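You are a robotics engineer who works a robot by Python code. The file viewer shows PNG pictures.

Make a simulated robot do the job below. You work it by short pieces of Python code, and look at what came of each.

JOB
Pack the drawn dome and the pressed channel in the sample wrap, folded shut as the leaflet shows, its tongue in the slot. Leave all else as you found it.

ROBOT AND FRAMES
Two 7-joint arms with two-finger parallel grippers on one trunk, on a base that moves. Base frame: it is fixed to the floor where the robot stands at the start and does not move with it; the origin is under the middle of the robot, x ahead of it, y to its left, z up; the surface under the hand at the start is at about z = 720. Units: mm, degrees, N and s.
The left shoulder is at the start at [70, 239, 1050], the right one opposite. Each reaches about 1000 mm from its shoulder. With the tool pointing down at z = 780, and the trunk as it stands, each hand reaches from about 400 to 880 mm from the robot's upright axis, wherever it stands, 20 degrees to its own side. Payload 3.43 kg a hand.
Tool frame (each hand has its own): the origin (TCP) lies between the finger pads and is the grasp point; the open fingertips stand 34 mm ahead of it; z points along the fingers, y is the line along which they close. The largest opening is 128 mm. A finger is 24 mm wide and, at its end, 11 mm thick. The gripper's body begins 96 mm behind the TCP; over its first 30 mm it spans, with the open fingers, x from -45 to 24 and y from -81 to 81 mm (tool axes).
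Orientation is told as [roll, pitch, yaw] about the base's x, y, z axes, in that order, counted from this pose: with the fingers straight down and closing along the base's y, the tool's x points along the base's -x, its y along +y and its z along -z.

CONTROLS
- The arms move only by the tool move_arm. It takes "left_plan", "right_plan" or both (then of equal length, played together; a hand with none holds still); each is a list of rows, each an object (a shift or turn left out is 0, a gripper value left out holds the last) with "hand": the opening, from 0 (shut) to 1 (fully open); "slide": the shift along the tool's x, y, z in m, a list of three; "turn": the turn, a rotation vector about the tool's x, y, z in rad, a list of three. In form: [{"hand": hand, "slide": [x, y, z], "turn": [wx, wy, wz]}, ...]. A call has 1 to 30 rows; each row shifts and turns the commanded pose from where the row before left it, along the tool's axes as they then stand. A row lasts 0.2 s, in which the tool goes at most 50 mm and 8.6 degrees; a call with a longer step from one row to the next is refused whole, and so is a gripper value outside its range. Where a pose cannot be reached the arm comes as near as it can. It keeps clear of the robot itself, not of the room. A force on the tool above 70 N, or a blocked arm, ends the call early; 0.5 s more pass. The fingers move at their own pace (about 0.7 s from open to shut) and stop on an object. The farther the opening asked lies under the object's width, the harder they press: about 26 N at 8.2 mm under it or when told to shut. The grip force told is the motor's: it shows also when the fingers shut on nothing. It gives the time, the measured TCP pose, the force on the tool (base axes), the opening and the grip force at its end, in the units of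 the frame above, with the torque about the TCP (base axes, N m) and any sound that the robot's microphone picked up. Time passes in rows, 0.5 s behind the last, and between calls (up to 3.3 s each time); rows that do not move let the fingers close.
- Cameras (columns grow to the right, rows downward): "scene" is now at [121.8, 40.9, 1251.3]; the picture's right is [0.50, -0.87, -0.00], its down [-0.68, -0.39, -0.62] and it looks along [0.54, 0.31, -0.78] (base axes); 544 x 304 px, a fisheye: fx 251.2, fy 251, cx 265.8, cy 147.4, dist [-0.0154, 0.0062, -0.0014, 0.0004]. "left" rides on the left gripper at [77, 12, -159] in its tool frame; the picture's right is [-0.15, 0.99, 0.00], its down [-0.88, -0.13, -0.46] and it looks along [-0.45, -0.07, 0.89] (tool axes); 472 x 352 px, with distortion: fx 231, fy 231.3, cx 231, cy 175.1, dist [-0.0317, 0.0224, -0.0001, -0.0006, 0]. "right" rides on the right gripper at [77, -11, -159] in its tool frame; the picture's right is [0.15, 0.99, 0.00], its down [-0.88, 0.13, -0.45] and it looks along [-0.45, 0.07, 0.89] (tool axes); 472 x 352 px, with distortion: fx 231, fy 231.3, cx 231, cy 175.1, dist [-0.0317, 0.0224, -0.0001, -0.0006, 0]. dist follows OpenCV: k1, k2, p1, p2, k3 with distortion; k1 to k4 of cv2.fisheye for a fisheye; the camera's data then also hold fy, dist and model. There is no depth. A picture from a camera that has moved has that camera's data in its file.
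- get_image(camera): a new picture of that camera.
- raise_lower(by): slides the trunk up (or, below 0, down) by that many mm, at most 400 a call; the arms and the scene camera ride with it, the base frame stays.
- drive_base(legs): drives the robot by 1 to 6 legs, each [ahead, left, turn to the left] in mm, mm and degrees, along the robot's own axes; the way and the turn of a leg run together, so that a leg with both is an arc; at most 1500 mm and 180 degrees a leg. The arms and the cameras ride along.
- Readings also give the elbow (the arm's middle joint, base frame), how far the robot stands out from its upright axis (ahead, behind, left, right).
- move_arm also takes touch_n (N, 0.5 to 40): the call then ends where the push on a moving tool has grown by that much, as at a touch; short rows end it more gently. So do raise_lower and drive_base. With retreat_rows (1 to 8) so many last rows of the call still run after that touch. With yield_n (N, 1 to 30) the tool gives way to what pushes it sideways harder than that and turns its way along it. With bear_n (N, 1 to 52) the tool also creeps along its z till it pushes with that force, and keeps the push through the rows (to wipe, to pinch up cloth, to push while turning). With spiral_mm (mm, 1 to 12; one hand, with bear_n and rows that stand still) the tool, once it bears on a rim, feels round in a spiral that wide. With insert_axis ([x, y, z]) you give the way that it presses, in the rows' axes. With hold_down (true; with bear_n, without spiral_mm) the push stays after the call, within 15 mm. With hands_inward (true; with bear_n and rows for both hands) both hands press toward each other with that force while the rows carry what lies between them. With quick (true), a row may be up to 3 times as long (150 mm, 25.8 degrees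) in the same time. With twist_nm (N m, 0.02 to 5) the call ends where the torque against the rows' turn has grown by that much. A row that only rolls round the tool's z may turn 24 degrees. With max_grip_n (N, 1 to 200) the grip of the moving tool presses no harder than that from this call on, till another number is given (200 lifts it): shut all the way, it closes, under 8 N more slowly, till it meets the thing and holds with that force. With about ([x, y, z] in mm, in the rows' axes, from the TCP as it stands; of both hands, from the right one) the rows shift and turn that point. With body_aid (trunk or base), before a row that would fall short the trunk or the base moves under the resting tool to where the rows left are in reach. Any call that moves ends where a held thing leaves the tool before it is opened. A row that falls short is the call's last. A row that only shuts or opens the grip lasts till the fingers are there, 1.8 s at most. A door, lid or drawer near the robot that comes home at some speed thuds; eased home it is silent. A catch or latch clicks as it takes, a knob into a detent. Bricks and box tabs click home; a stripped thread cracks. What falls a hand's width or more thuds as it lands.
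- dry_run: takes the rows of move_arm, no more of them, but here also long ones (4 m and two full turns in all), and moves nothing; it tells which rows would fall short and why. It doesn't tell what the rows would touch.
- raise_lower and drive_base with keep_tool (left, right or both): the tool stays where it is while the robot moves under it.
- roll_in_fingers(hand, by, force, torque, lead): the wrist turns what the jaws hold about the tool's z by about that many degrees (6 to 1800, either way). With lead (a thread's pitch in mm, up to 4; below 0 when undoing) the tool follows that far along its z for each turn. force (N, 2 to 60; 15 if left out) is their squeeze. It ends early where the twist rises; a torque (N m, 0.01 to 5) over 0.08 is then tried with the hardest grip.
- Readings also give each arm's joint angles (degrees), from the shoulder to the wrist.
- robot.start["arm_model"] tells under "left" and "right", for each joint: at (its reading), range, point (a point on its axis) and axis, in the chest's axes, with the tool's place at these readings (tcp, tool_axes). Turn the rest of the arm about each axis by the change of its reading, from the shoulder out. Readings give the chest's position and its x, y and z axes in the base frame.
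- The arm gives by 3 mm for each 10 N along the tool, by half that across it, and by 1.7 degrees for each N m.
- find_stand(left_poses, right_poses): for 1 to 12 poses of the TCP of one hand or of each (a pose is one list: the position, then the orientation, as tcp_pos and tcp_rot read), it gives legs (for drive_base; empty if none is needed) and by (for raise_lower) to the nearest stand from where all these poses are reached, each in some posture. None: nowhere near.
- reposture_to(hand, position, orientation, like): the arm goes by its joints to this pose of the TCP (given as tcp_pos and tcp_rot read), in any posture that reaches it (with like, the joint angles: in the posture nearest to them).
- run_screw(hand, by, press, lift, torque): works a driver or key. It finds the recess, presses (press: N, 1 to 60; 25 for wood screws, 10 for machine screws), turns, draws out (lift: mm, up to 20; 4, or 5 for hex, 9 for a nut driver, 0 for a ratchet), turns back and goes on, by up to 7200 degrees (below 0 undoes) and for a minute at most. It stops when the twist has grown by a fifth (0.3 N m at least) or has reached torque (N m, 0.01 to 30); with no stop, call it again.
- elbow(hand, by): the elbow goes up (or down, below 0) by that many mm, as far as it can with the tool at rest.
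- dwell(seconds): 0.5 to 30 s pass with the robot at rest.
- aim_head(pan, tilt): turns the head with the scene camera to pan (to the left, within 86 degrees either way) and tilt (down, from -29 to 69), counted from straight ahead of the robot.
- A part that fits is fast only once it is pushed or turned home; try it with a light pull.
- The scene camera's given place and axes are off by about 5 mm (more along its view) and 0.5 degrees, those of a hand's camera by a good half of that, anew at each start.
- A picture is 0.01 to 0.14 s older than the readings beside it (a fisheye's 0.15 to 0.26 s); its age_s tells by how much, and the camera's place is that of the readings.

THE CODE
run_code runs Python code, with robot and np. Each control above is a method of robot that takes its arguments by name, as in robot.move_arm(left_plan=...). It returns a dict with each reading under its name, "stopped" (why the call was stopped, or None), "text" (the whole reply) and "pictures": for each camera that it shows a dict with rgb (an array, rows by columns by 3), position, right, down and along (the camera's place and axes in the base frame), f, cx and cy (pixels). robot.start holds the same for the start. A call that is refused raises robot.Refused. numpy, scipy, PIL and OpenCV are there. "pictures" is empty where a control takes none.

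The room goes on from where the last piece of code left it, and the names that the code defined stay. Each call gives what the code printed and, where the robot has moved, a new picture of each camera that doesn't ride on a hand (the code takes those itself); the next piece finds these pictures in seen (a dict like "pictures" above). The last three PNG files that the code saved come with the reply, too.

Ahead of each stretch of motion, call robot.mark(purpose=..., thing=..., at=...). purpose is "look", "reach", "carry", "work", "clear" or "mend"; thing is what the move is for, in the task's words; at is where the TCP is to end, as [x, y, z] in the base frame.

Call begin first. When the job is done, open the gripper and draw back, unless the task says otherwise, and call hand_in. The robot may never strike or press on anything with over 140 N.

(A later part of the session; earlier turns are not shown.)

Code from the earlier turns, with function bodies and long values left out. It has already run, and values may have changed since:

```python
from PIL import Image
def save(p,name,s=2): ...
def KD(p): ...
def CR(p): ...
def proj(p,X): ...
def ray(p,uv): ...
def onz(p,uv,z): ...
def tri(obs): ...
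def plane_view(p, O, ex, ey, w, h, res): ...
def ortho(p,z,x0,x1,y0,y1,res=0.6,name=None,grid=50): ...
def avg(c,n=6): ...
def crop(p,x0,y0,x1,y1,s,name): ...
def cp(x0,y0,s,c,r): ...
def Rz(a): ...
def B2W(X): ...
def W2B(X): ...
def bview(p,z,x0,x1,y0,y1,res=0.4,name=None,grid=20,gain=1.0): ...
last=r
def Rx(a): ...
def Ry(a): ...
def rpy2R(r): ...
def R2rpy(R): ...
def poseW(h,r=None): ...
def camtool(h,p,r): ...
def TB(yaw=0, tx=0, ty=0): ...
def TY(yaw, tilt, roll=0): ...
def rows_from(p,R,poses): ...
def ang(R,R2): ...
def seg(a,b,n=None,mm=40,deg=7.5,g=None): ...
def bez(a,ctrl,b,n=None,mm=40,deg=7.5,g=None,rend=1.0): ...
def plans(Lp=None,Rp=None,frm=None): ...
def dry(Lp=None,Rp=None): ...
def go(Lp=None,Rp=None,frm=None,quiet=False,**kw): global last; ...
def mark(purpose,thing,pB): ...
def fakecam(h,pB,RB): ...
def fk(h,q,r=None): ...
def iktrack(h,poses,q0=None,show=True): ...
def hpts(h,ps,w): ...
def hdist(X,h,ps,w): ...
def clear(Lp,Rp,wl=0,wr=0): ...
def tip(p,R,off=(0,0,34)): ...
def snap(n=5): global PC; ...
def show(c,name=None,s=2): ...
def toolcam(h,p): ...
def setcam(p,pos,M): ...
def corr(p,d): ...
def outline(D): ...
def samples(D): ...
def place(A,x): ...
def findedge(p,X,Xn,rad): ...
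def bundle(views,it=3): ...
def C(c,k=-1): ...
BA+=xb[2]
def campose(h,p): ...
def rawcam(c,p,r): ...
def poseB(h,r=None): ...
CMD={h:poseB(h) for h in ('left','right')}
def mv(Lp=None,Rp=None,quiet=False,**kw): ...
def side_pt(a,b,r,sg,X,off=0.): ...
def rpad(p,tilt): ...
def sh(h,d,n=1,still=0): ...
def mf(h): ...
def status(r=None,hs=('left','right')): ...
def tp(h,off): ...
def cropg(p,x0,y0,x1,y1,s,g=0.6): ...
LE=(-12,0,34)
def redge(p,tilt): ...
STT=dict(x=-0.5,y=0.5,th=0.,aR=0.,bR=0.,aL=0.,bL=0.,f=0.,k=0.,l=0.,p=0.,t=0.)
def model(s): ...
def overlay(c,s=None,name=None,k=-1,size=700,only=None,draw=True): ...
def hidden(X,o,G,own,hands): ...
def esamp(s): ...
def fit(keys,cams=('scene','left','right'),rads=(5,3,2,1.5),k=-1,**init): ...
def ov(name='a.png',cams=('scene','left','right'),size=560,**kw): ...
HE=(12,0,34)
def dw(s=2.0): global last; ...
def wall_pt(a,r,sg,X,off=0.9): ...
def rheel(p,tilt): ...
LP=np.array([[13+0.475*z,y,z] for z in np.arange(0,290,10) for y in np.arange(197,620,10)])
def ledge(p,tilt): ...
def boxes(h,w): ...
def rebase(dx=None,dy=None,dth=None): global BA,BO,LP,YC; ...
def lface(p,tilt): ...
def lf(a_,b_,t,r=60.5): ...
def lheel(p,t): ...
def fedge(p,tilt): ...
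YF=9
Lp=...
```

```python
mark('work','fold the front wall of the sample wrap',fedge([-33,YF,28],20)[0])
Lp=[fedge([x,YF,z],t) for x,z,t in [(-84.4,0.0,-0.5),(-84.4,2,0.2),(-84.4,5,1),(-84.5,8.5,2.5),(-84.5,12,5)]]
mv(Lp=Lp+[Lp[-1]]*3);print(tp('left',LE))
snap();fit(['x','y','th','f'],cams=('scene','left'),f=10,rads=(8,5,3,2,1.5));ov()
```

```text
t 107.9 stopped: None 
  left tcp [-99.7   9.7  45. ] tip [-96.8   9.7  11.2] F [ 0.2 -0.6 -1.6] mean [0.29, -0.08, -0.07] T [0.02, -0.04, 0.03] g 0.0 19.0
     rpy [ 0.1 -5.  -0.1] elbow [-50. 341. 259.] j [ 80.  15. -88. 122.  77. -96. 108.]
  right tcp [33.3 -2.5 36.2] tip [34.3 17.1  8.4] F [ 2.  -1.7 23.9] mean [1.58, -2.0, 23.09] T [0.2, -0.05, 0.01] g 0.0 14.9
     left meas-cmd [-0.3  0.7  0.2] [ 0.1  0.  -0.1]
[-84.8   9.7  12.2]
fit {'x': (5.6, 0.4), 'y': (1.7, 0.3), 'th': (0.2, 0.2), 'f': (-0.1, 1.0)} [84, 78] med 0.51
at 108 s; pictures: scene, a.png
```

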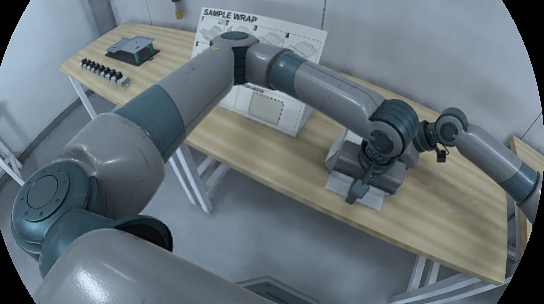

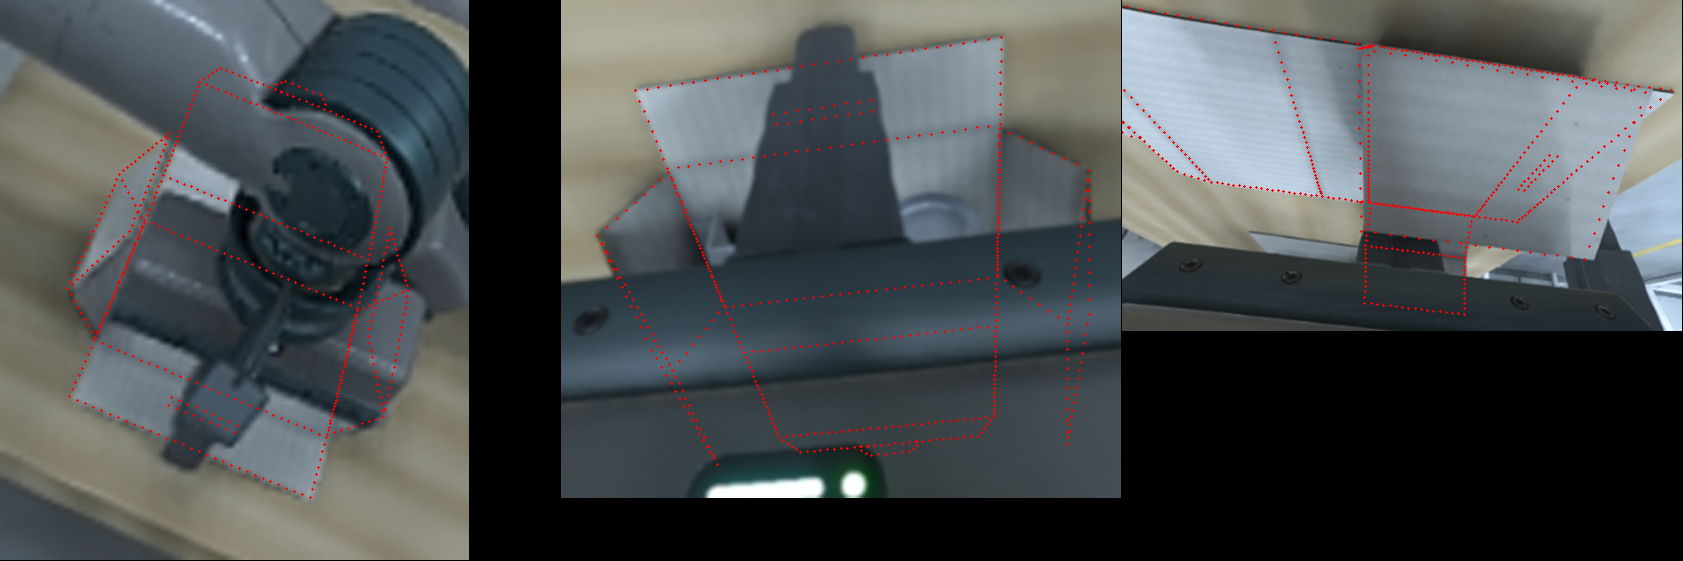

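```python
bview(C('left'),0,-170,-30,-120,120,0.25,'b.png',grid=10)
fit(['x','y','th'],cams=('left',),f=0)
def fheel(p,tilt): return tip(p,TY(0,tilt),HE)
test=[fheel([-64,1,0],16),fheel([-128,1,0],16),fedge([-154,5,-8],12),fedge([-150,5,10],20),fedge([-110,5,32],15),fedge([-90,5,27],10)]
iktrack('left',test);dry(Lp=test)
print(W2B([last['robot x, y, heading'][0],last['robot x, y, heading'][1],720]),BA)
```

```text
fit {'x': (5.6, 0.2), 'y': (2.1, 0.3), 'th': (0.1, 0.2)} [77] med 0.22
left err 0.0 0.0 q [ 81.  15. -92. 122.  65. -96. 108.] elbow [-50. 330. 264.] wrist [-127.    1.  263.]
left err 0.0 0.0 q [  80.   12.  -93.  130.   65. -101.  119.] elbow [-49. 308. 254.] wrist [-191.    1.  263.]
left err 0.0 0.0 q [  77.   10.  -94.  134.   67. -102.  124.] elbow [-52. 297. 233.] wrist [-222.    5.  254.]
left err 0.0 0.0 q [  79.    7.  -96.  138.   62. -107.  130.] elbow [-48. 273. 247.] wrist [-254.    5.  260.]
left err 0.0 0.0 q [  82.   12.  -90.  132.   70. -101.  119.] elbow [-46. 310. 271.] wrist [-192.    5.  290.]
left err 0.0 0.0 q [ 81.  14. -88. 126.  74. -98. 112.] elbow [-48. 327. 270.] wrist [-149.    5.  291.]
every row is in reach
[-542.    34.3    0. ] 19.54279603875996
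at 108 s; pictures: scene, b.png
```

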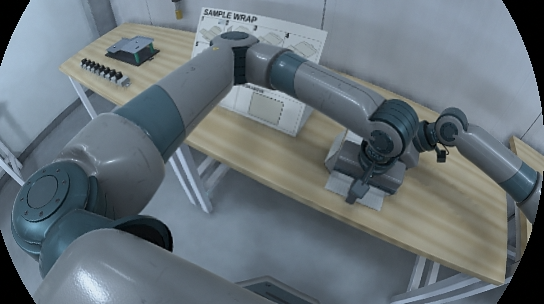

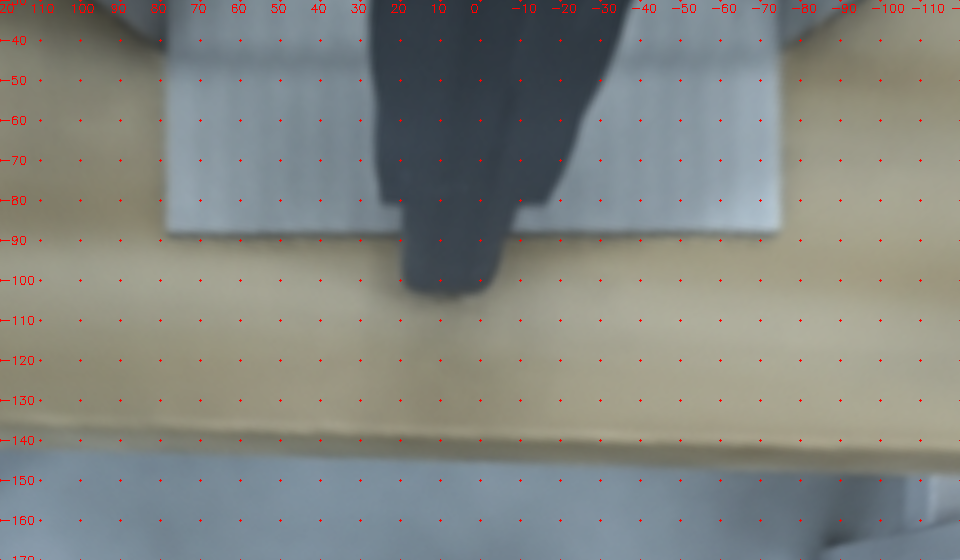

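```python
mark('work','draw the sample wrap to the bench edge',fheel([-127,2,0],16)[0])
Lp=[fheel([-86,6,11],11),fheel([-68,2,6],16),fheel([-64.5,2,1],16),fheel([-65.5,2,-0.8],16)]
r0=CMD['right'];Rp=seg(r0,(r0[0]+[1.5,-1,12.5],r0[1]),n=4);r1=Rp[-1]
for d in (4,13,26,40,53,61):
    Lp.append(fheel([-65.5-d,2,-0.8],16));Rp.append((r1[0]+[-d+(1 if d>4 else 0),0,0],r1[1]))
clear(Lp,Rp,0,0)
mv(Lp,Rp);print(tp('left',HE),tp('right',HE))
snap();fit(['x','y','th'],cams=('scene','left'),x=-54,rads=(10,6,3,2,1.5));ov()
bview(C('left'),1,-190,-50,-120,120,0.25,'b.png',grid=10);
```

```text
min clearance hand-hand, L-leaflet, R-leaflet, L z, R z: [  7.6 181.4 179.1  -0.8  -6.9]
t 110.4 stopped: None 
  left tcp [-125.1    3.    36.9] tip [-115.6    3.     4.3] F [0.6 0.3 2.3] mean None T [0.01, -0.08, 0.02] g 0.0 19.3
     rpy [  0.1 -16.3  -0.1] elbow [-43. 302. 269.] j [ 82.  11. -95. 131.  66. -99. 121.]
  right tcp [-27.1  -4.4  37.8] tip [-26.5  14.8   9.7] F [ 0.3  0.4 -0.8] mean None T [0.0, 0.0, -0.02] g 0.0 15.4
     rpy [ -0.2 -34.4  88.5] elbow [-134. -456.  259.] j [ 79.  38. -91. 117.  85. -53. -13.]
     left meas-cmd [-0.8  1.   1.7] [ 0.1 -0.3 -0. ]
     right meas-cmd [ 1.4 -2.5  0.5] [-0.6 -0.1  0.1]
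[-127.1    3.     0.9] [-26.8   4.9   2.9]
fit {'x': (-53.2, 0.1), 'y': (2.5, 0.2), 'th': (0.3, 0.2)} [79, 119] med 0.33
at 110 s; pictures: scene, a.png, b.png
```

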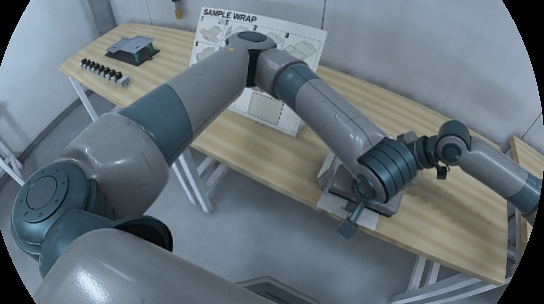

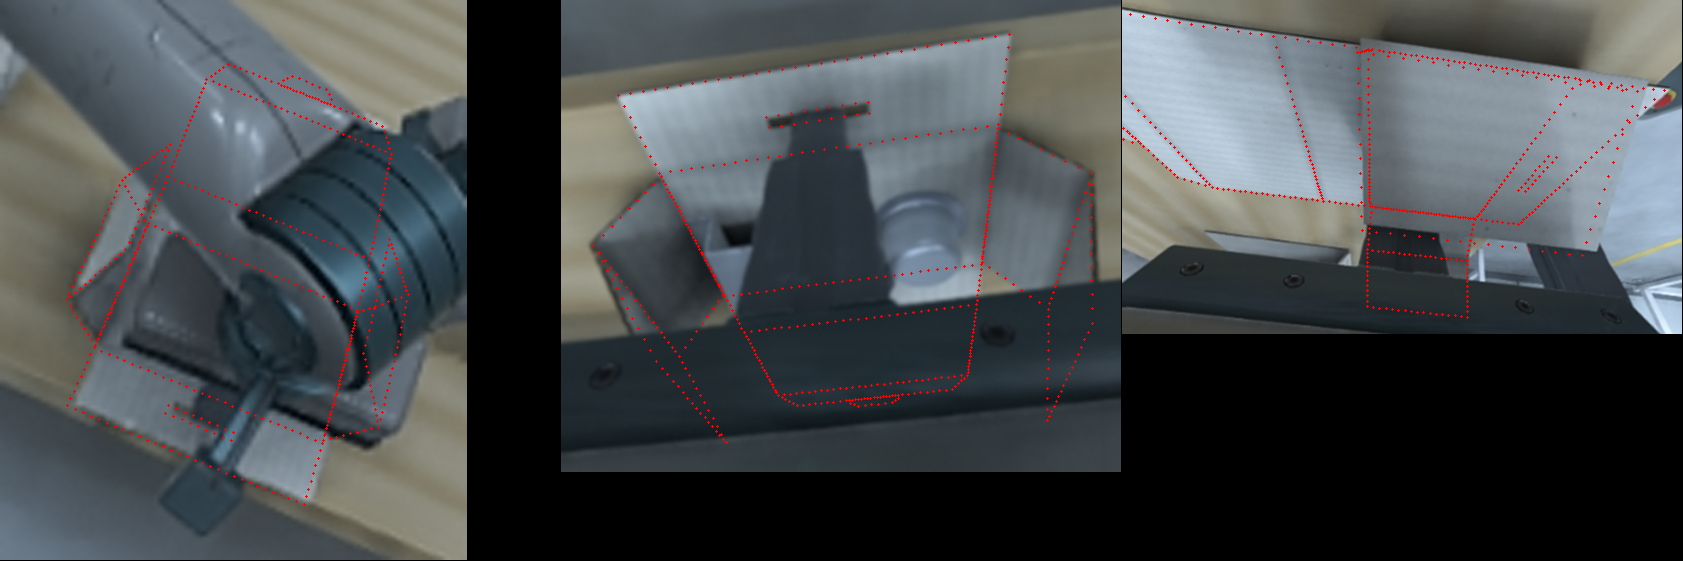

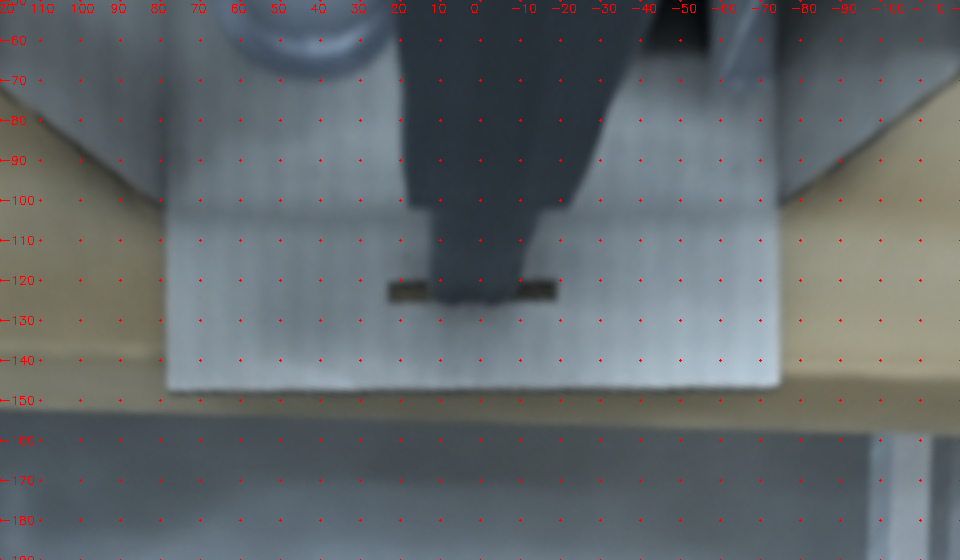

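```python
rebase(-53.4,2.2,0.2)
TE=-88.0;YF=3
def front_pt(f,r,Y,off=0.9):
    f=np.radians(f);return np.array([-51-r*np.cos(f)-off*np.sin(f),Y,1+r*np.sin(f)-off*np.cos(f)])
Lp=[fheel([-76,0,7],16),fedge([-78,2,16],18),fedge([-98,YF,11],20),fedge([-99,YF,-5],20),fedge([-93.5,YF,-7],20),fedge([-91,YF,-4],20),fedge([-89.5,YF,1],20),fedge([-87.5,YF,6],20),fedge([-84.8,YF,11],20)]
Rp=sh('right',[0,1,-7],3)
L2=[fedge(p,20) for p in ([-79,YF,18],[-71.4,YF,25])]+[fedge(front_pt(f,33,YF),20) for f in (72,90,108,122,122)]
clear(Lp+L2,[poseB('right')],0,0);dry(Lp=Lp+L2)
mark('work','fold the front wall of the sample wrap',L2[-1][0])
mv(Lp+[Lp[-1]]*2,Rp);print(tp('left',LE))
snap();fit(['x','y','th','f'],cams=('scene','left'),f=27,rads=(8,5,3,2,1.5));ov()
```

```text
min clearance hand-hand, L-leaflet, R-leaflet, L z, R z: [  4.8 221.  187.1 -15.2   2.9]
every row is in reach
t 112.6 stopped: None 
  left tcp [-111.6    2.8   38.2] tip [-100.2    2.8    6.2] F [-8.3 -0.4 -0.3] mean [-8.26, 0.7, -0.15] T [0.01, 0.15, 0.0] g 0.0 19.1
     rpy [  0.  -19.6  -0.2] elbow [ 18. 264. 303.] j [  88.    6. -102.  137.   65.  -97.  134.]
  right tcp [29.2 -5.4 37.6] tip [30.2 13.9  9.7] F [ 3.9 -0.4 11. ] mean [3.59, -1.39, 11.19] T [0.1, -0.12, -0.04] g 0.0 15.2
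     rpy [ -1.  -34.8  88.7] elbow [ -85. -461.  257.] j [ 78.  38. -91. 117.  85. -53. -13.]
     left meas-cmd [-3.9 -0.2 -0.6] [ 0.   0.4 -0.2]
     right meas-cmd [ 4.4 -2.2  7.4] [-0.3 -0.8  0.1]
[-88.9   2.7  10.2]
fit {'x': (1.2, 0.5), 'y': (-0.5, 0.3), 'th': (-0.1, 0.2), 'f': (21.6, 0.6)} [85, 80] med 0.26
at 113 s; pictures: scene, a.png
```

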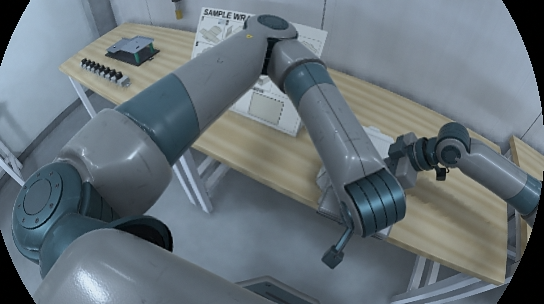

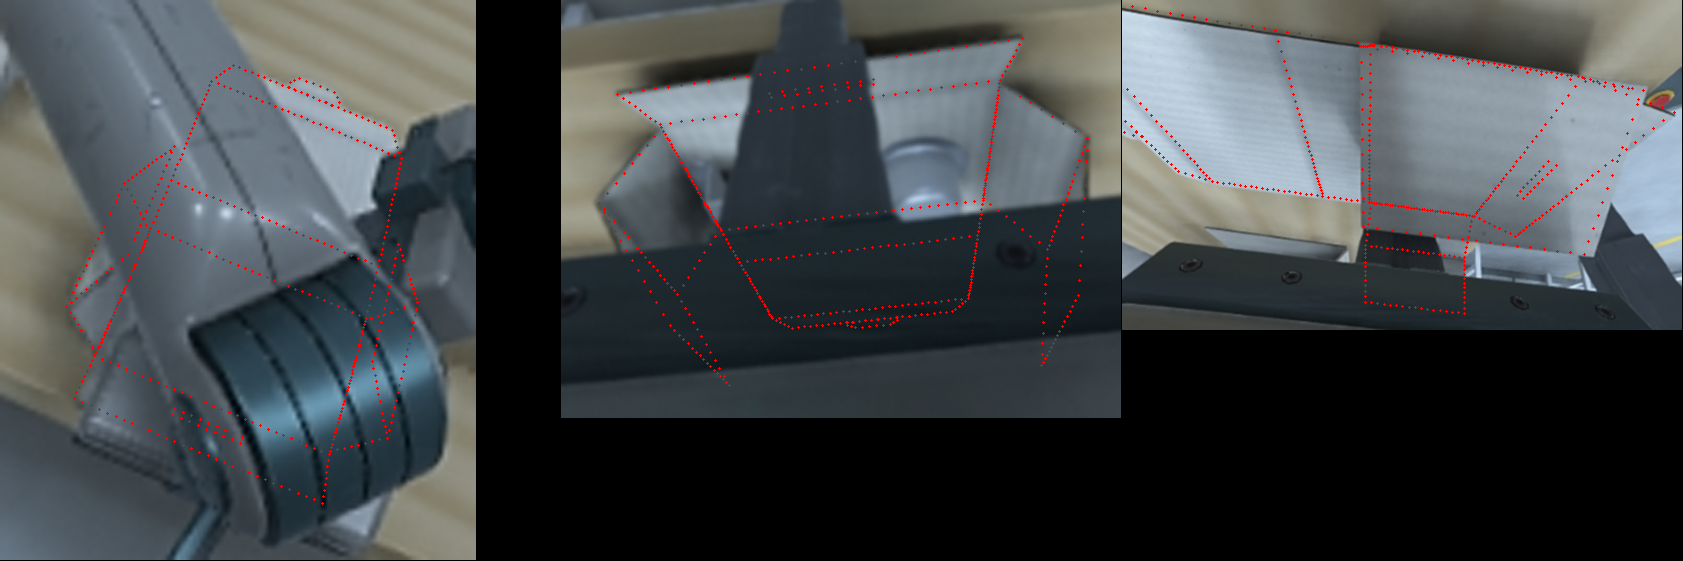

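```python
L2=[fedge(p,t) for p,t in (([-84.5,YF,15],20),([-81.5,YF,20.5],21),([-74,YF,27],22))]+[fedge(front_pt(f,r_,YF)+[1.5,0,0],t) for f,r_,t in ((70,35,24),(89,34,25),(107,33,26),(121,33,27),(121,33,27))]
L3=[fedge(p,t) for p,t in (([-46,YF,34],26),([-60,YF,38],24),([-72,YF,44],22),([-75,YF+5,58],20))]
clear(L2+L3,[poseB('right')],0,0);dry(Lp=L2+L3)
mv(Lp=L2+[L2[-1]]);print(tp('left',LE))
snap();fit(['x','y','th','f'],cams=('scene','left'),f=120);A=overlay('left',size=560)
mv(Lp=L3)
snap();fit(['x','y','th','f'],cams=('scene','left'),f=60,rads=(8,5,3,2,1.5));ov();Image.fromarray(A).save('b.png')
```

```text
min clearance hand-hand, L-leaflet, R-leaflet, L z, R z: [ 21.4 220.6 185.2   6.8   2.7]
every row is in reach
t 114.5 stopped: None 
  left tcp [-60.8   4.2  54.5] tip [-45.5   4.2  24.2] F [-5.9  0.5  0.5] mean [-4.06, -0.29, 0.86] T [-0.0, 0.14, -0.03] g 0.0 18.7
     rpy [  0.1 -26.8  -0.4] elbow [ 15. 277. 326.] j [  91.    8. -103.  135.   60.  -98.  130.]
  right tcp [29.4 -5.4 37.6] tip [30.4 14.   9.7] F [ 3.5 -1.9 12.4] mean [3.24, -0.13, 11.07] T [0.04, -0.15, -0.03] g 0.0 14.5
     left meas-cmd [-1.4  1.2 -0.1] [ 0.1  0.2 -0.3]
[-34.8   4.1  29.6]
fit {'x': (0.3, 0.4), 'y': (-0.1, 0.2), 'th': (0.2, 0.2), 'f': (121.7, 1.8)} [45, 128] med 0.32
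t 116.6 stopped: None 
  left tcp [-99.5   9.   85.7] tip [-87.7   9.   53.7] F [ 0.4 -0.  -0.2] mean None T [0.02, -0.03, 0.02] g 0.0 18.9
     rpy [  0.1 -20.2  -0.3] elbow [ 20. 278. 344.] j [ 92.   8. -96. 138.  72. -98. 131.]
  right tcp [29.4 -5.5 37.6] tip [30.4 13.9  9.7] F [ 2.5 -0.1 12. ] mean None T [0.1, -0.12, -0.03] g 0.0 14.9
     left meas-cmd [-1.6  1.  -0.2] [ 0.1 -0.2 -0.3]
fit {'x': (17.7, 0.4), 'y': (-3.5, 0.4), 'th': (-0.0, 0.2), 'f': (46.8, 0.5)} [26, 107] med 0.2
at 117 s; pictures: scene, a.png, b.png
```

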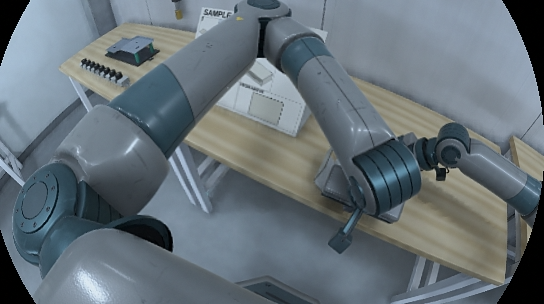

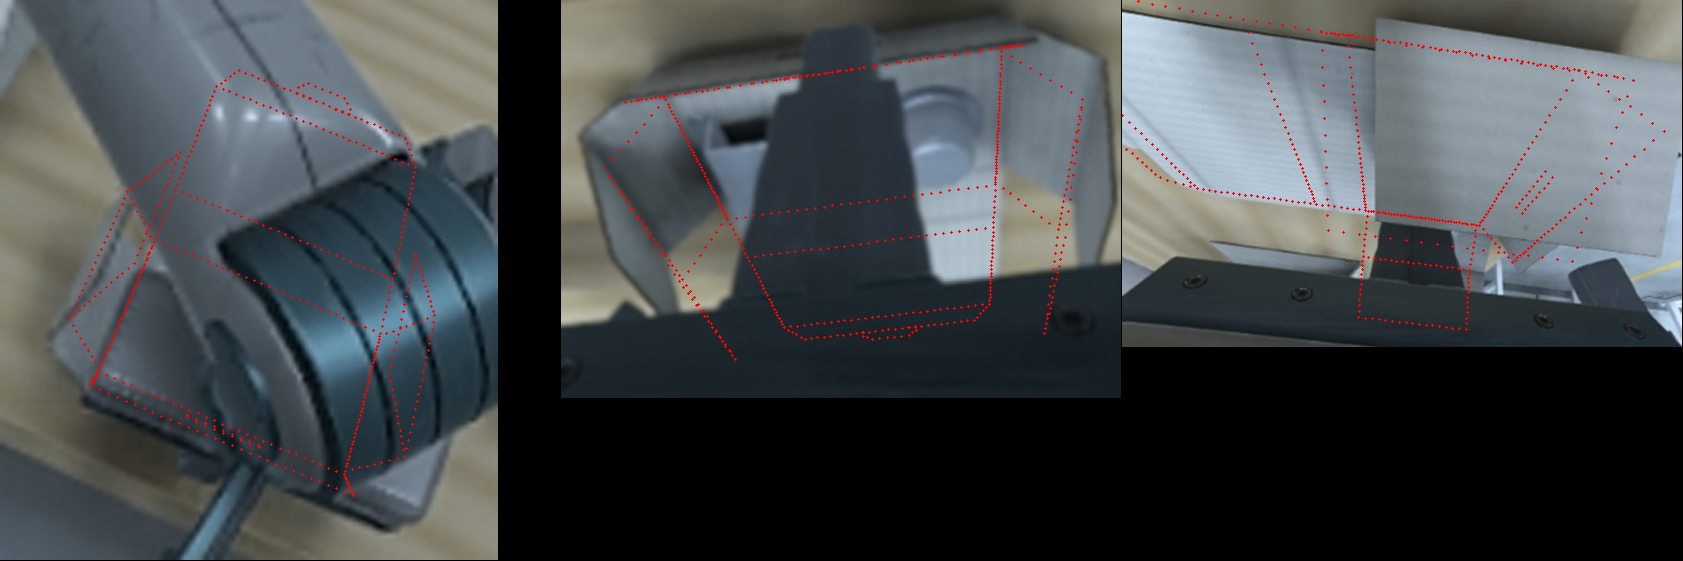

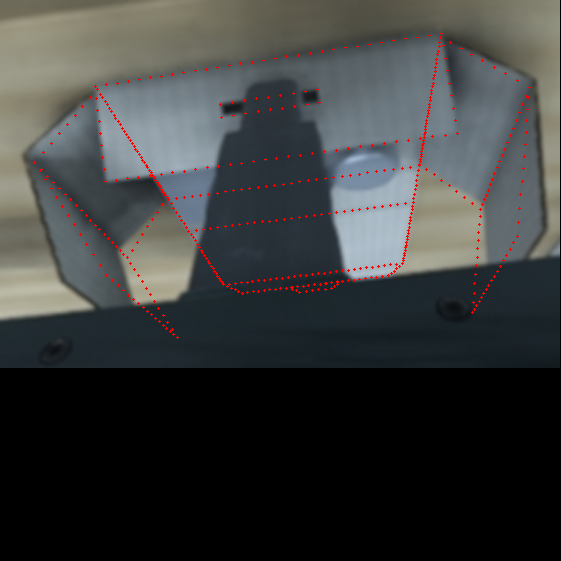

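```python
STT.update(x=0.5,y=0,th=0.1)
fit(['f','aL','aR','bL','bR'],cams=('left',),f=58,aL=50,aR=54,bL=59,bR=61,rads=(4,3,2,1.5))
fit(['x','y','th','f','aL','aR','bL','bR'],cams=('left',),rads=(2,1.5));ov();save(PC['left'],'left.png')
```

```text
fit {'f': (63.8, 0.3), 'aL': (47.9, 1.1), 'aR': (46.3, 2.0), 'bL': (54.2, 1.8), 'bR': (66.5, 2.4)} [165] med 0.28
fit {'x': (0.4, 0.4), 'y': (0.1, 0.3), 'th': (-0.0, 0.2), 'f': (63.9, 0.5), 'aL': (48.0, 1.4), 'aR': (45.6, 2.6), 'bL': (54.3, 2.1), 'bR': (67.3, 3.0)} [161] med 0.21
at 117 s; pictures: a.png, left.png
```

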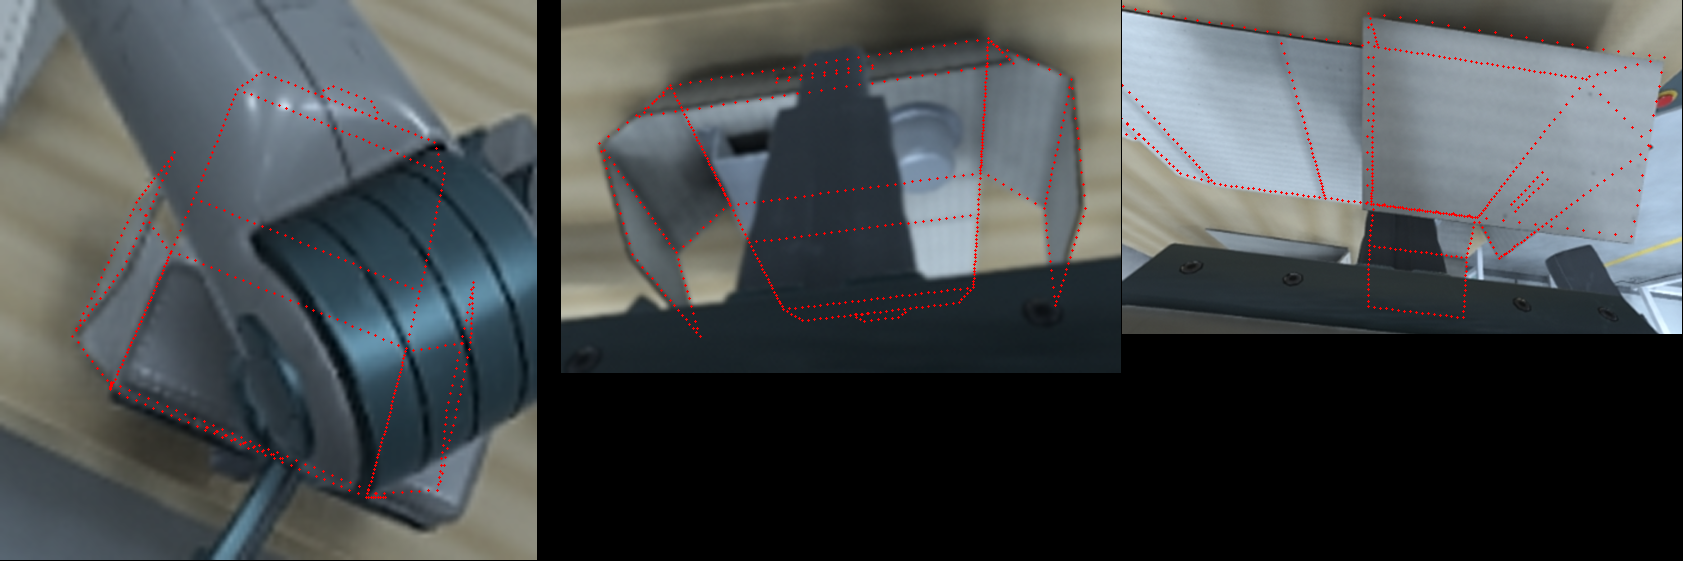

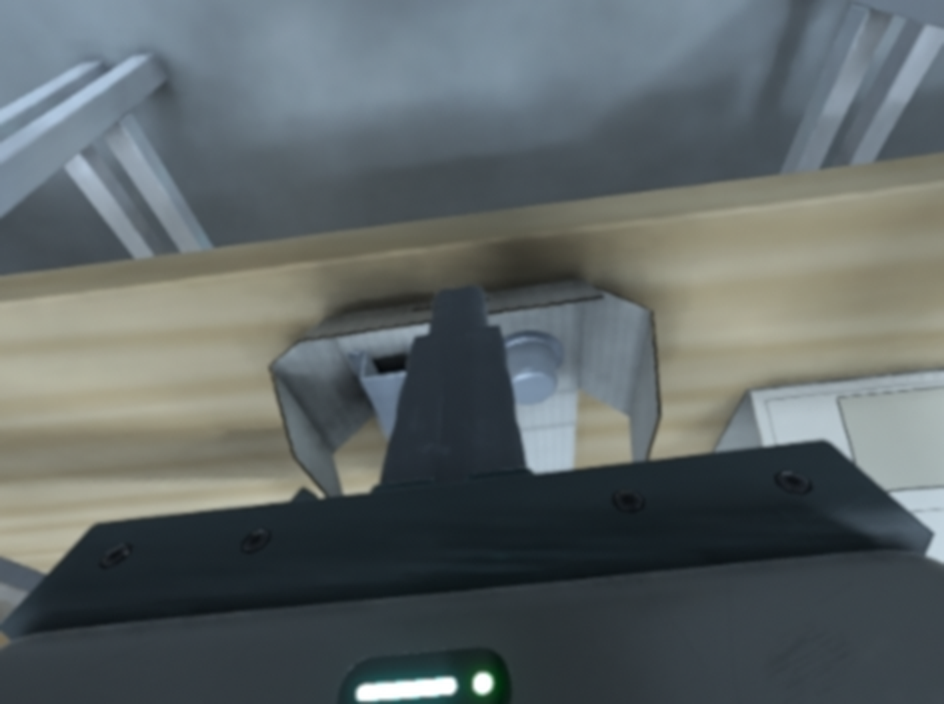

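```python
def armclear(h,qs):
    o=[]
    for q in qs:
        pts=fk(h,q)[2];X=np.vstack([np.linspace(pts[1],pts[3],20),np.linspace(pts[3],pts[5],20)])
        o.append(np.linalg.norm(X[:,None]-LP[None,::1],axis=2).min())
    print(h,'arm axis to leaflet',np.round(o))
rh=rheel([160,-40,2],42)
a=CMD['right'];up_=(a[0]+[3,-1,14],a[1])
Rp=[up_]+bez(up_,[up_[0]+[60,0,12],rh[0]+[-10,0,18]],rh,n=7)
lp=tip([238.5,0,5],TY(0,0))
a=CMD['left'];Lp=[a]*2+bez(a,[a[0]+[120,15,20],lp[0]+[-20,0,60]],lp,n=12,g=56)
clear(Lp,Rp,56,0);dry(Lp,Rp);armclear('left',iktrack('left',Lp[2::3]+[lp,tip([238,0,5],TY(0,-14))]));iktrack('right',[rh])
```

```text
min clearance hand-hand, L-leaflet, R-leaflet, L z, R z: [ 11.8 127.2 183.    5.    2. ]
every row is in reach
left err 0.0 0.0 q [ 92.  12. -96. 134.  73. -95. 123.] elbow [ 14. 309. 346.] wrist [-143.   11.  314.]
left err 0.0 0.0 q [ 92.  17. -94. 118.  78. -89. 103.] elbow [  8. 348. 349.] wrist [-35.  13. 325.]
left err 0.0 0.0 q [ 91.  16. -93.  99.  83. -86.  85.] elbow [  9. 341. 342.] wrist [ 73.  10. 326.]
left err 0.0 0.0 q [ 89.  11. -92.  75.  87. -86.  66.] elbow [ 15. 298. 327.] wrist [180.   3. 310.]
left err 0.0 0.0 q [ 86.   4. -93.  57.  89. -85.  54.] elbow [ 15. 252. 303.] wrist [238.  -0. 275.]
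left err 0.0 0.0 q [ 85. -12. -91.  15.  96. -97.  29.] elbow [ -6. 133. 296.] wrist [303.  -0. 267.]
left arm axis to leaflet [205. 212. 173. 124. 106. 144.]
right err 0.0 0.0 q [ 74.  36. -83.  88. 109. -57. -51.] elbow [ -81. -448.  236.] wrist [ 160. -212.  211.]
at 117 s; pictures: scene
```

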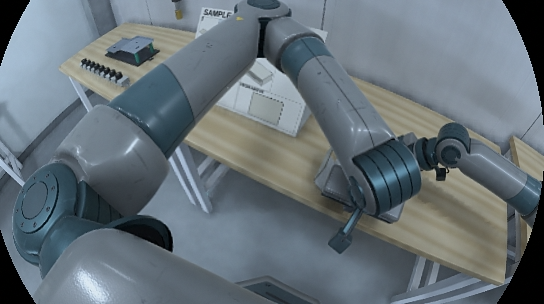

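```python
rh=rheel([160,-45,2],44)
Rp=[up_]+bez(up_,[up_[0]+[60,0,12],rh[0]+[-10,0,18]],rh,n=7)
Rp+=[Rp[-1]]*2+seg(rh,(rh[0]+[0,0,-6],rh[1]),n=3)
clear(Lp,Rp,56,0)
mark('reach','tongue of the sample wrap',lp[0]+[0,0,-5])
mv(Lp+[Lp[-1]]*2,Rp);print(tp('left',(12,0,34)),tp('right',HE))
snap();fit(['x','y','th','aL','aR','bL','bR','f'],cams=('scene',));ov();save(PC['right'],'right.png')
bview(C('left'),1.5,180,270,-80,80,0.15,'b.png',grid=10);
```

```text
min clearance hand-hand, L-leaflet, R-leaflet, L z, R z: [ 17.6 127.2 183.2   5.   -4. ]
t 119.9 stopped: None 
  left tcp [237.9  -0.1  39.4] tip [237.8  -0.1   5.4] F [-0.2  0.1 -0.1] mean [1.33, 0.44, -0.51] T [0.04, 0.02, 0.0] g 56.4 0.1
     rpy [ 0.1  0.3 -0.2] elbow [ 16. 259. 305.] j [ 86.   5. -92.  58.  88. -86.  55.]
  right tcp [162.9 -61.7  34.9] tip [162.8 -38.1  10.3] F [ 0.5 -0.3  7.1] mean [-0.7, 0.13, 7.69] T [0.07, -0.0, -0.02] g 0.0 15.5
     rpy [ -0.3 -43.8  90.5] elbow [ -87. -454.  228.] j [ 73.  37. -82.  88. 110. -57. -53.]
     left meas-cmd [-0.6 -0.1  0.4] [ 0.1  0.3 -0.2]
     right meas-cmd [ 2.9 -1.7  6.1] [-0.2 -0.2  0.3]
[225.8  -0.    5.5] [162.9 -46.8   2. ]
fit {'x': (3.8, 0.4), 'y': (-1.8, 0.7), 'th': (-0.1, 0.3), 'aL': (60.9, 1.4), 'aR': (54.6, 1.9), 'bL': (33.4, 2.0), 'bR': (53.4, 2.4), 'f': (59.2, 0.7)} [421] med 0.17
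Traceback (most recent call last):
  File "code70", line 8, in <module>
    snap();fit(['x','y','th','aL','aR','bL','bR','f'],cams=('scene',));ov();save(PC['right'],'right.png')
                                                                       ~~^^
  File "code35", line 76, in ov
    def ov(name='a.png',cams=('scene','left','right'),size=560,**kw): Image.fromarray(np.hstack([overlay(c,size=size,**kw) for c in cams])).save(name)
                                                                                                 ~~~~~~~^^^^^^^^^^^^^^^^^^
  File "code35", line 26, in overlay
    for q in (proj(cam,B2W(np.linspace(a,b,m)))-[x0,y0]+.5)*sc-.5: cv2.circle(im,(int(round(q[0])),int(round(q[1]))),1,(255,0,0),-1)
                                                                   ~~~~~~~~~~^^^^^^^^^^^^^^^^^^^^^^^^^^^^^^^^^^^^^^^^^^^^^^^^^^^^^^^
cv2.error: OpenCV(4.12.0) :-1: error: (-5:Bad argument) in function 'circle'
> Overload resolution failed:
>  - Can't parse 'center'. Sequence item with index 1 has a wrong type
>  - Can't parse 'center'. Sequence item with index 1 has a wrong type
at 120 s; pictures: scene
```

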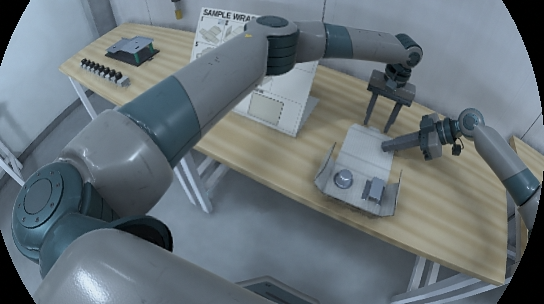

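```python
_proj=proj
def proj(p,X): return np.clip(_proj(p,X),-5000,5000)
fit(['x','y','th','aL','aR','bL','bR','f'],cams=('scene',),aL=46,bL=58,aR=48,bR=61,rads=(2,1.5))
ov();save(PC['right'],'right.png')
bview(C('left'),1.5,180,270,-80,80,0.15,'b.png',grid=10);
```

```text
fit {'x': (3.6, 0.4), 'y': (-1.8, 0.7), 'th': (-0.1, 0.3), 'aL': (44.9, 2.2), 'aR': (54.3, 1.9), 'bL': (58.5, 3.0), 'bR': (53.8, 2.4), 'f': (59.4, 0.7)} [402] med 0.18
at 120 s; pictures: a.png, right.png, b.png
```

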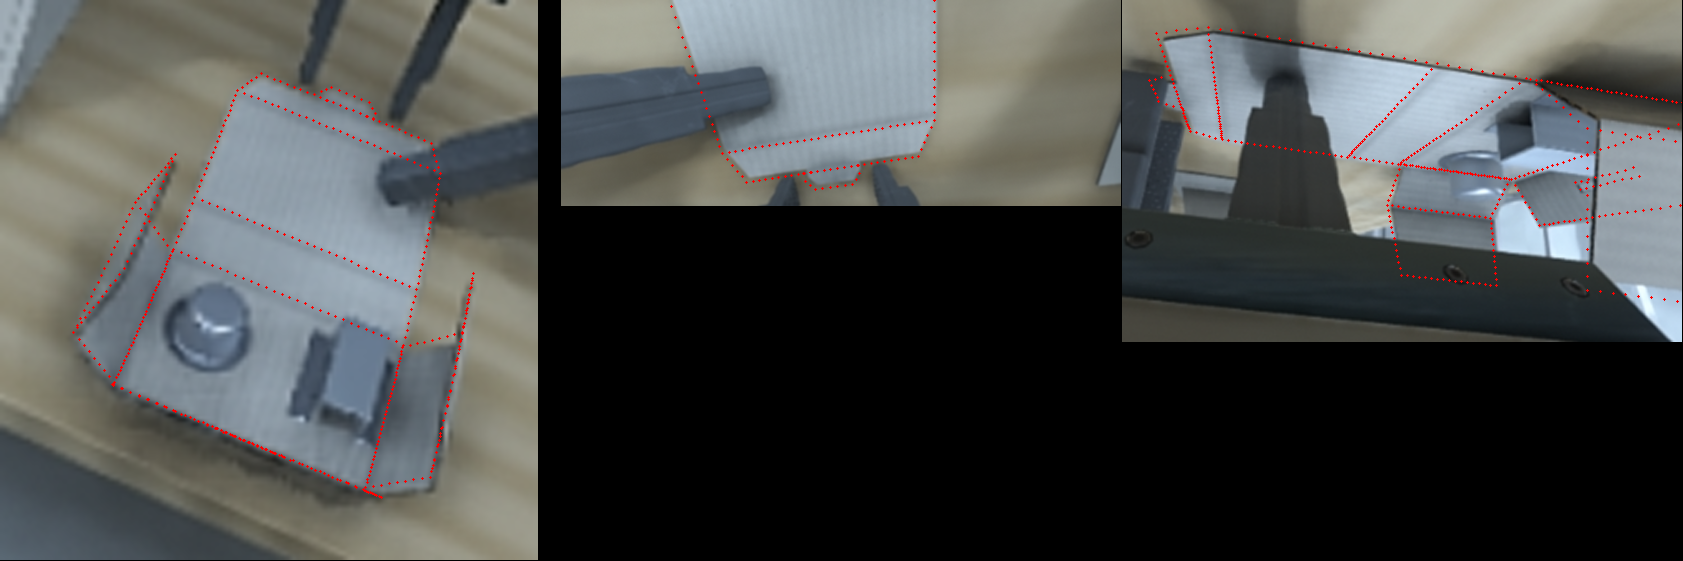

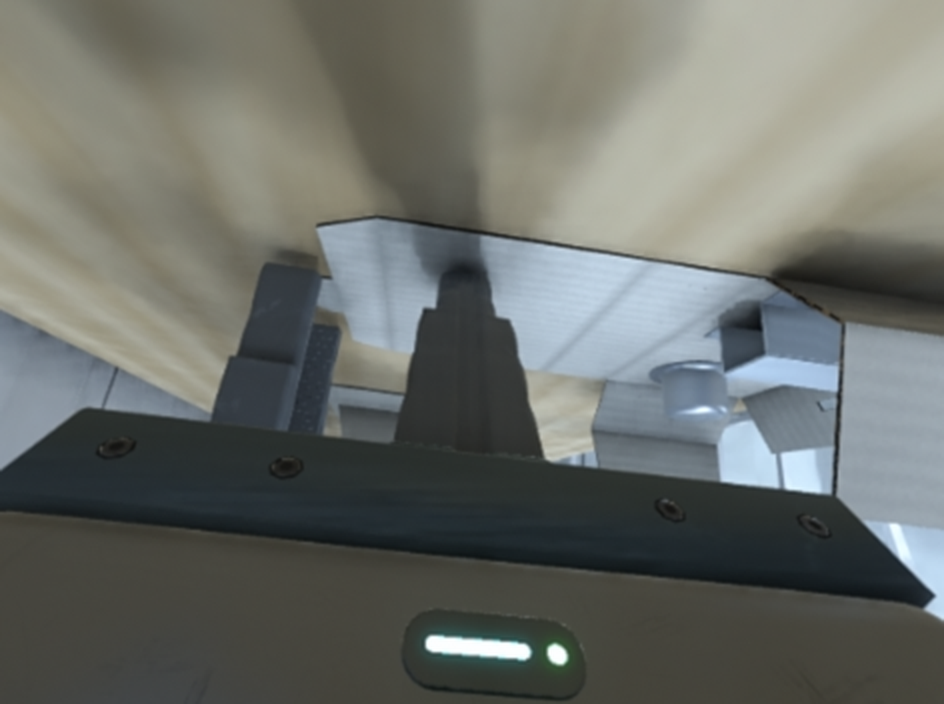

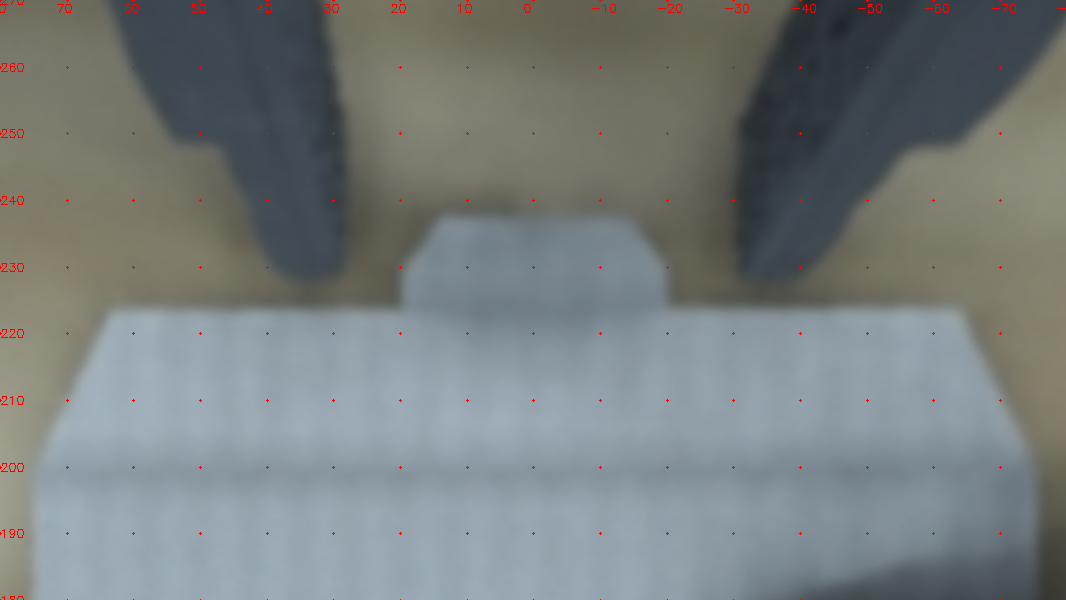

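```python
STT.update(x=0.2,y=-0.2,th=0)
Rv=TY(0,0)
p1=tip([237.4,0.5,-1.3],Rv)
mv(Lp=[(tip([237.8,0.5,1.5],Rv)[0],Rv,47),(p1[0],Rv,47)]+[(p1[0],Rv,47)]*3);print(tp('left',(12,0,34)))
mv(Lp=[(p1[0],Rv,34)]*2,max_grip_n=7.5)
snap();bview(C('left'),1.5,180,270,-80,80,0.15,'b.png',grid=10);
```

```text
t 120.9 stopped: None 
  left tcp [236.2   0.7  33.9] tip [236.2   0.7  -0.1] F [-1.3 -0.5  2.6] mean [-0.71, 0.04, 1.47] T [-0.02, 0.03, -0.06] g 47.6 0.1
     rpy [ 0.   0.2 -0.3] elbow [ 17. 259. 300.] j [ 86.   5. -92.  58.  88. -86.  55.]
  right tcp [162.8 -61.7  34.9] tip [162.8 -38.2  10.3] F [-0.3 -1.4  6.7] mean [-0.0, -0.07, 6.95] T [0.12, 0.02, 0.05] g 0.0 15.4
     left meas-cmd [-1.2  0.2  1.2] [ 0.   0.2 -0.3]
[224.2   0.8  -0.1]
t 122.1 stopped: None 
  left tcp [236.7   0.1  34.7] tip [236.8   0.3   0.7] F [0.9 0.4 2.5] mean [-0.29, 0.34, 2.62] T [-0.02, -0.07, -0.06] g 39.5 7.0
     rpy [ 0.3 -0.  -0.2] elbow [ 17. 259. 300.] j [ 86.   5. -92.  58.  88. -86.  55.]
  right tcp [162.9 -61.8  34.9] tip [162.9 -38.2  10.4] F [ 0.3 -0.3  7.8] mean [0.12, -0.27, 7.17] T [0.1, 0.03, -0.01] g 0.0 15.1
     left meas-cmd [-0.7 -0.4  2. ] [ 0.3 -0.  -0.2]
at 122 s; pictures: scene, b.png
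```

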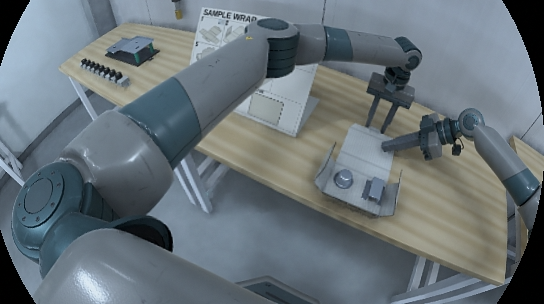

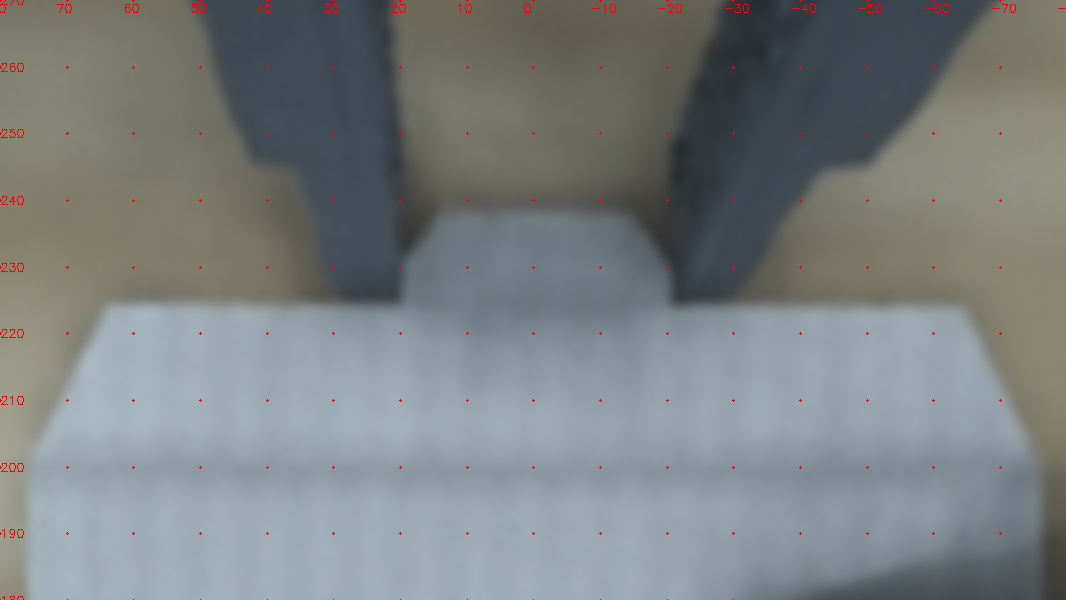

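```python
PN=(12,0,33.3)
def lip_pt(p,r=24.6,Y=0.5): p=np.radians(p);return np.array([199.6+r*np.cos(p),Y,0.7+r*np.sin(p)])
Lp=[tip(lip_pt(p_)+[0.9,0,dz],TY(0,t),PN) for p_,t,dz in [(1,2,-0.6),(5,7,-0.4),(10,13,-0.4),(16,20,-0.4),(22,27,-0.4),(29,35,-0.4),(36,43,-0.4)]]
clear(Lp,[poseB('right')],40,0);dry(Lp=Lp)
mark('work','fold the tongue and lip of the sample wrap',Lp[-1][0])
mv(Lp+[Lp[-1]]*2,sh('right',[0,0,-2],1));print(tp('left',PN))
snap();save(PC['right'],'right.png');save(PC['left'],'left.png')
```

```text
min clearance hand-hand, L-leaflet, R-leaflet, L z, R z: [ 22.5 134.6 242.7  -0.2   2. ]
every row is in reach
t 124.2 stopped: stopped in row 6 (left hand): the held thing left the tool; the commanded pose is now the measured one 
  left tcp [216.4   0.6  44.3] tip [233.    0.8  14.6] F [0.6 0.2 0. ] mean None T [0.0, -0.02, 0.01] g 33.8 0.2
     rpy [  0.2 -29.2   0.1] elbow [ 13. 325. 317.] j [  90.   13. -101.   92.   60.  -76.   88.]
  right tcp [163.2 -61.7  35. ] tip [163.2 -38.1  10.5] F [ 0.4 -0.1  1.1] mean None T [0.04, -0.01, 0.01] g 0.0 15.0
     rpy [ -0.2 -44.1  90.3] elbow [ -89. -455.  228.] j [ 73.  37. -81.  88. 110. -57. -52.]
     left meas-cmd [-0.3  0.1 -1. ] [0.2 0.6 0.2]
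     right meas-cmd [ 3.2 -1.7  6.2] [ 0.1 -0.1  0.2]
[222.2   0.8   9.4]
at 124 s; pictures: scene, right.png, left.png
```

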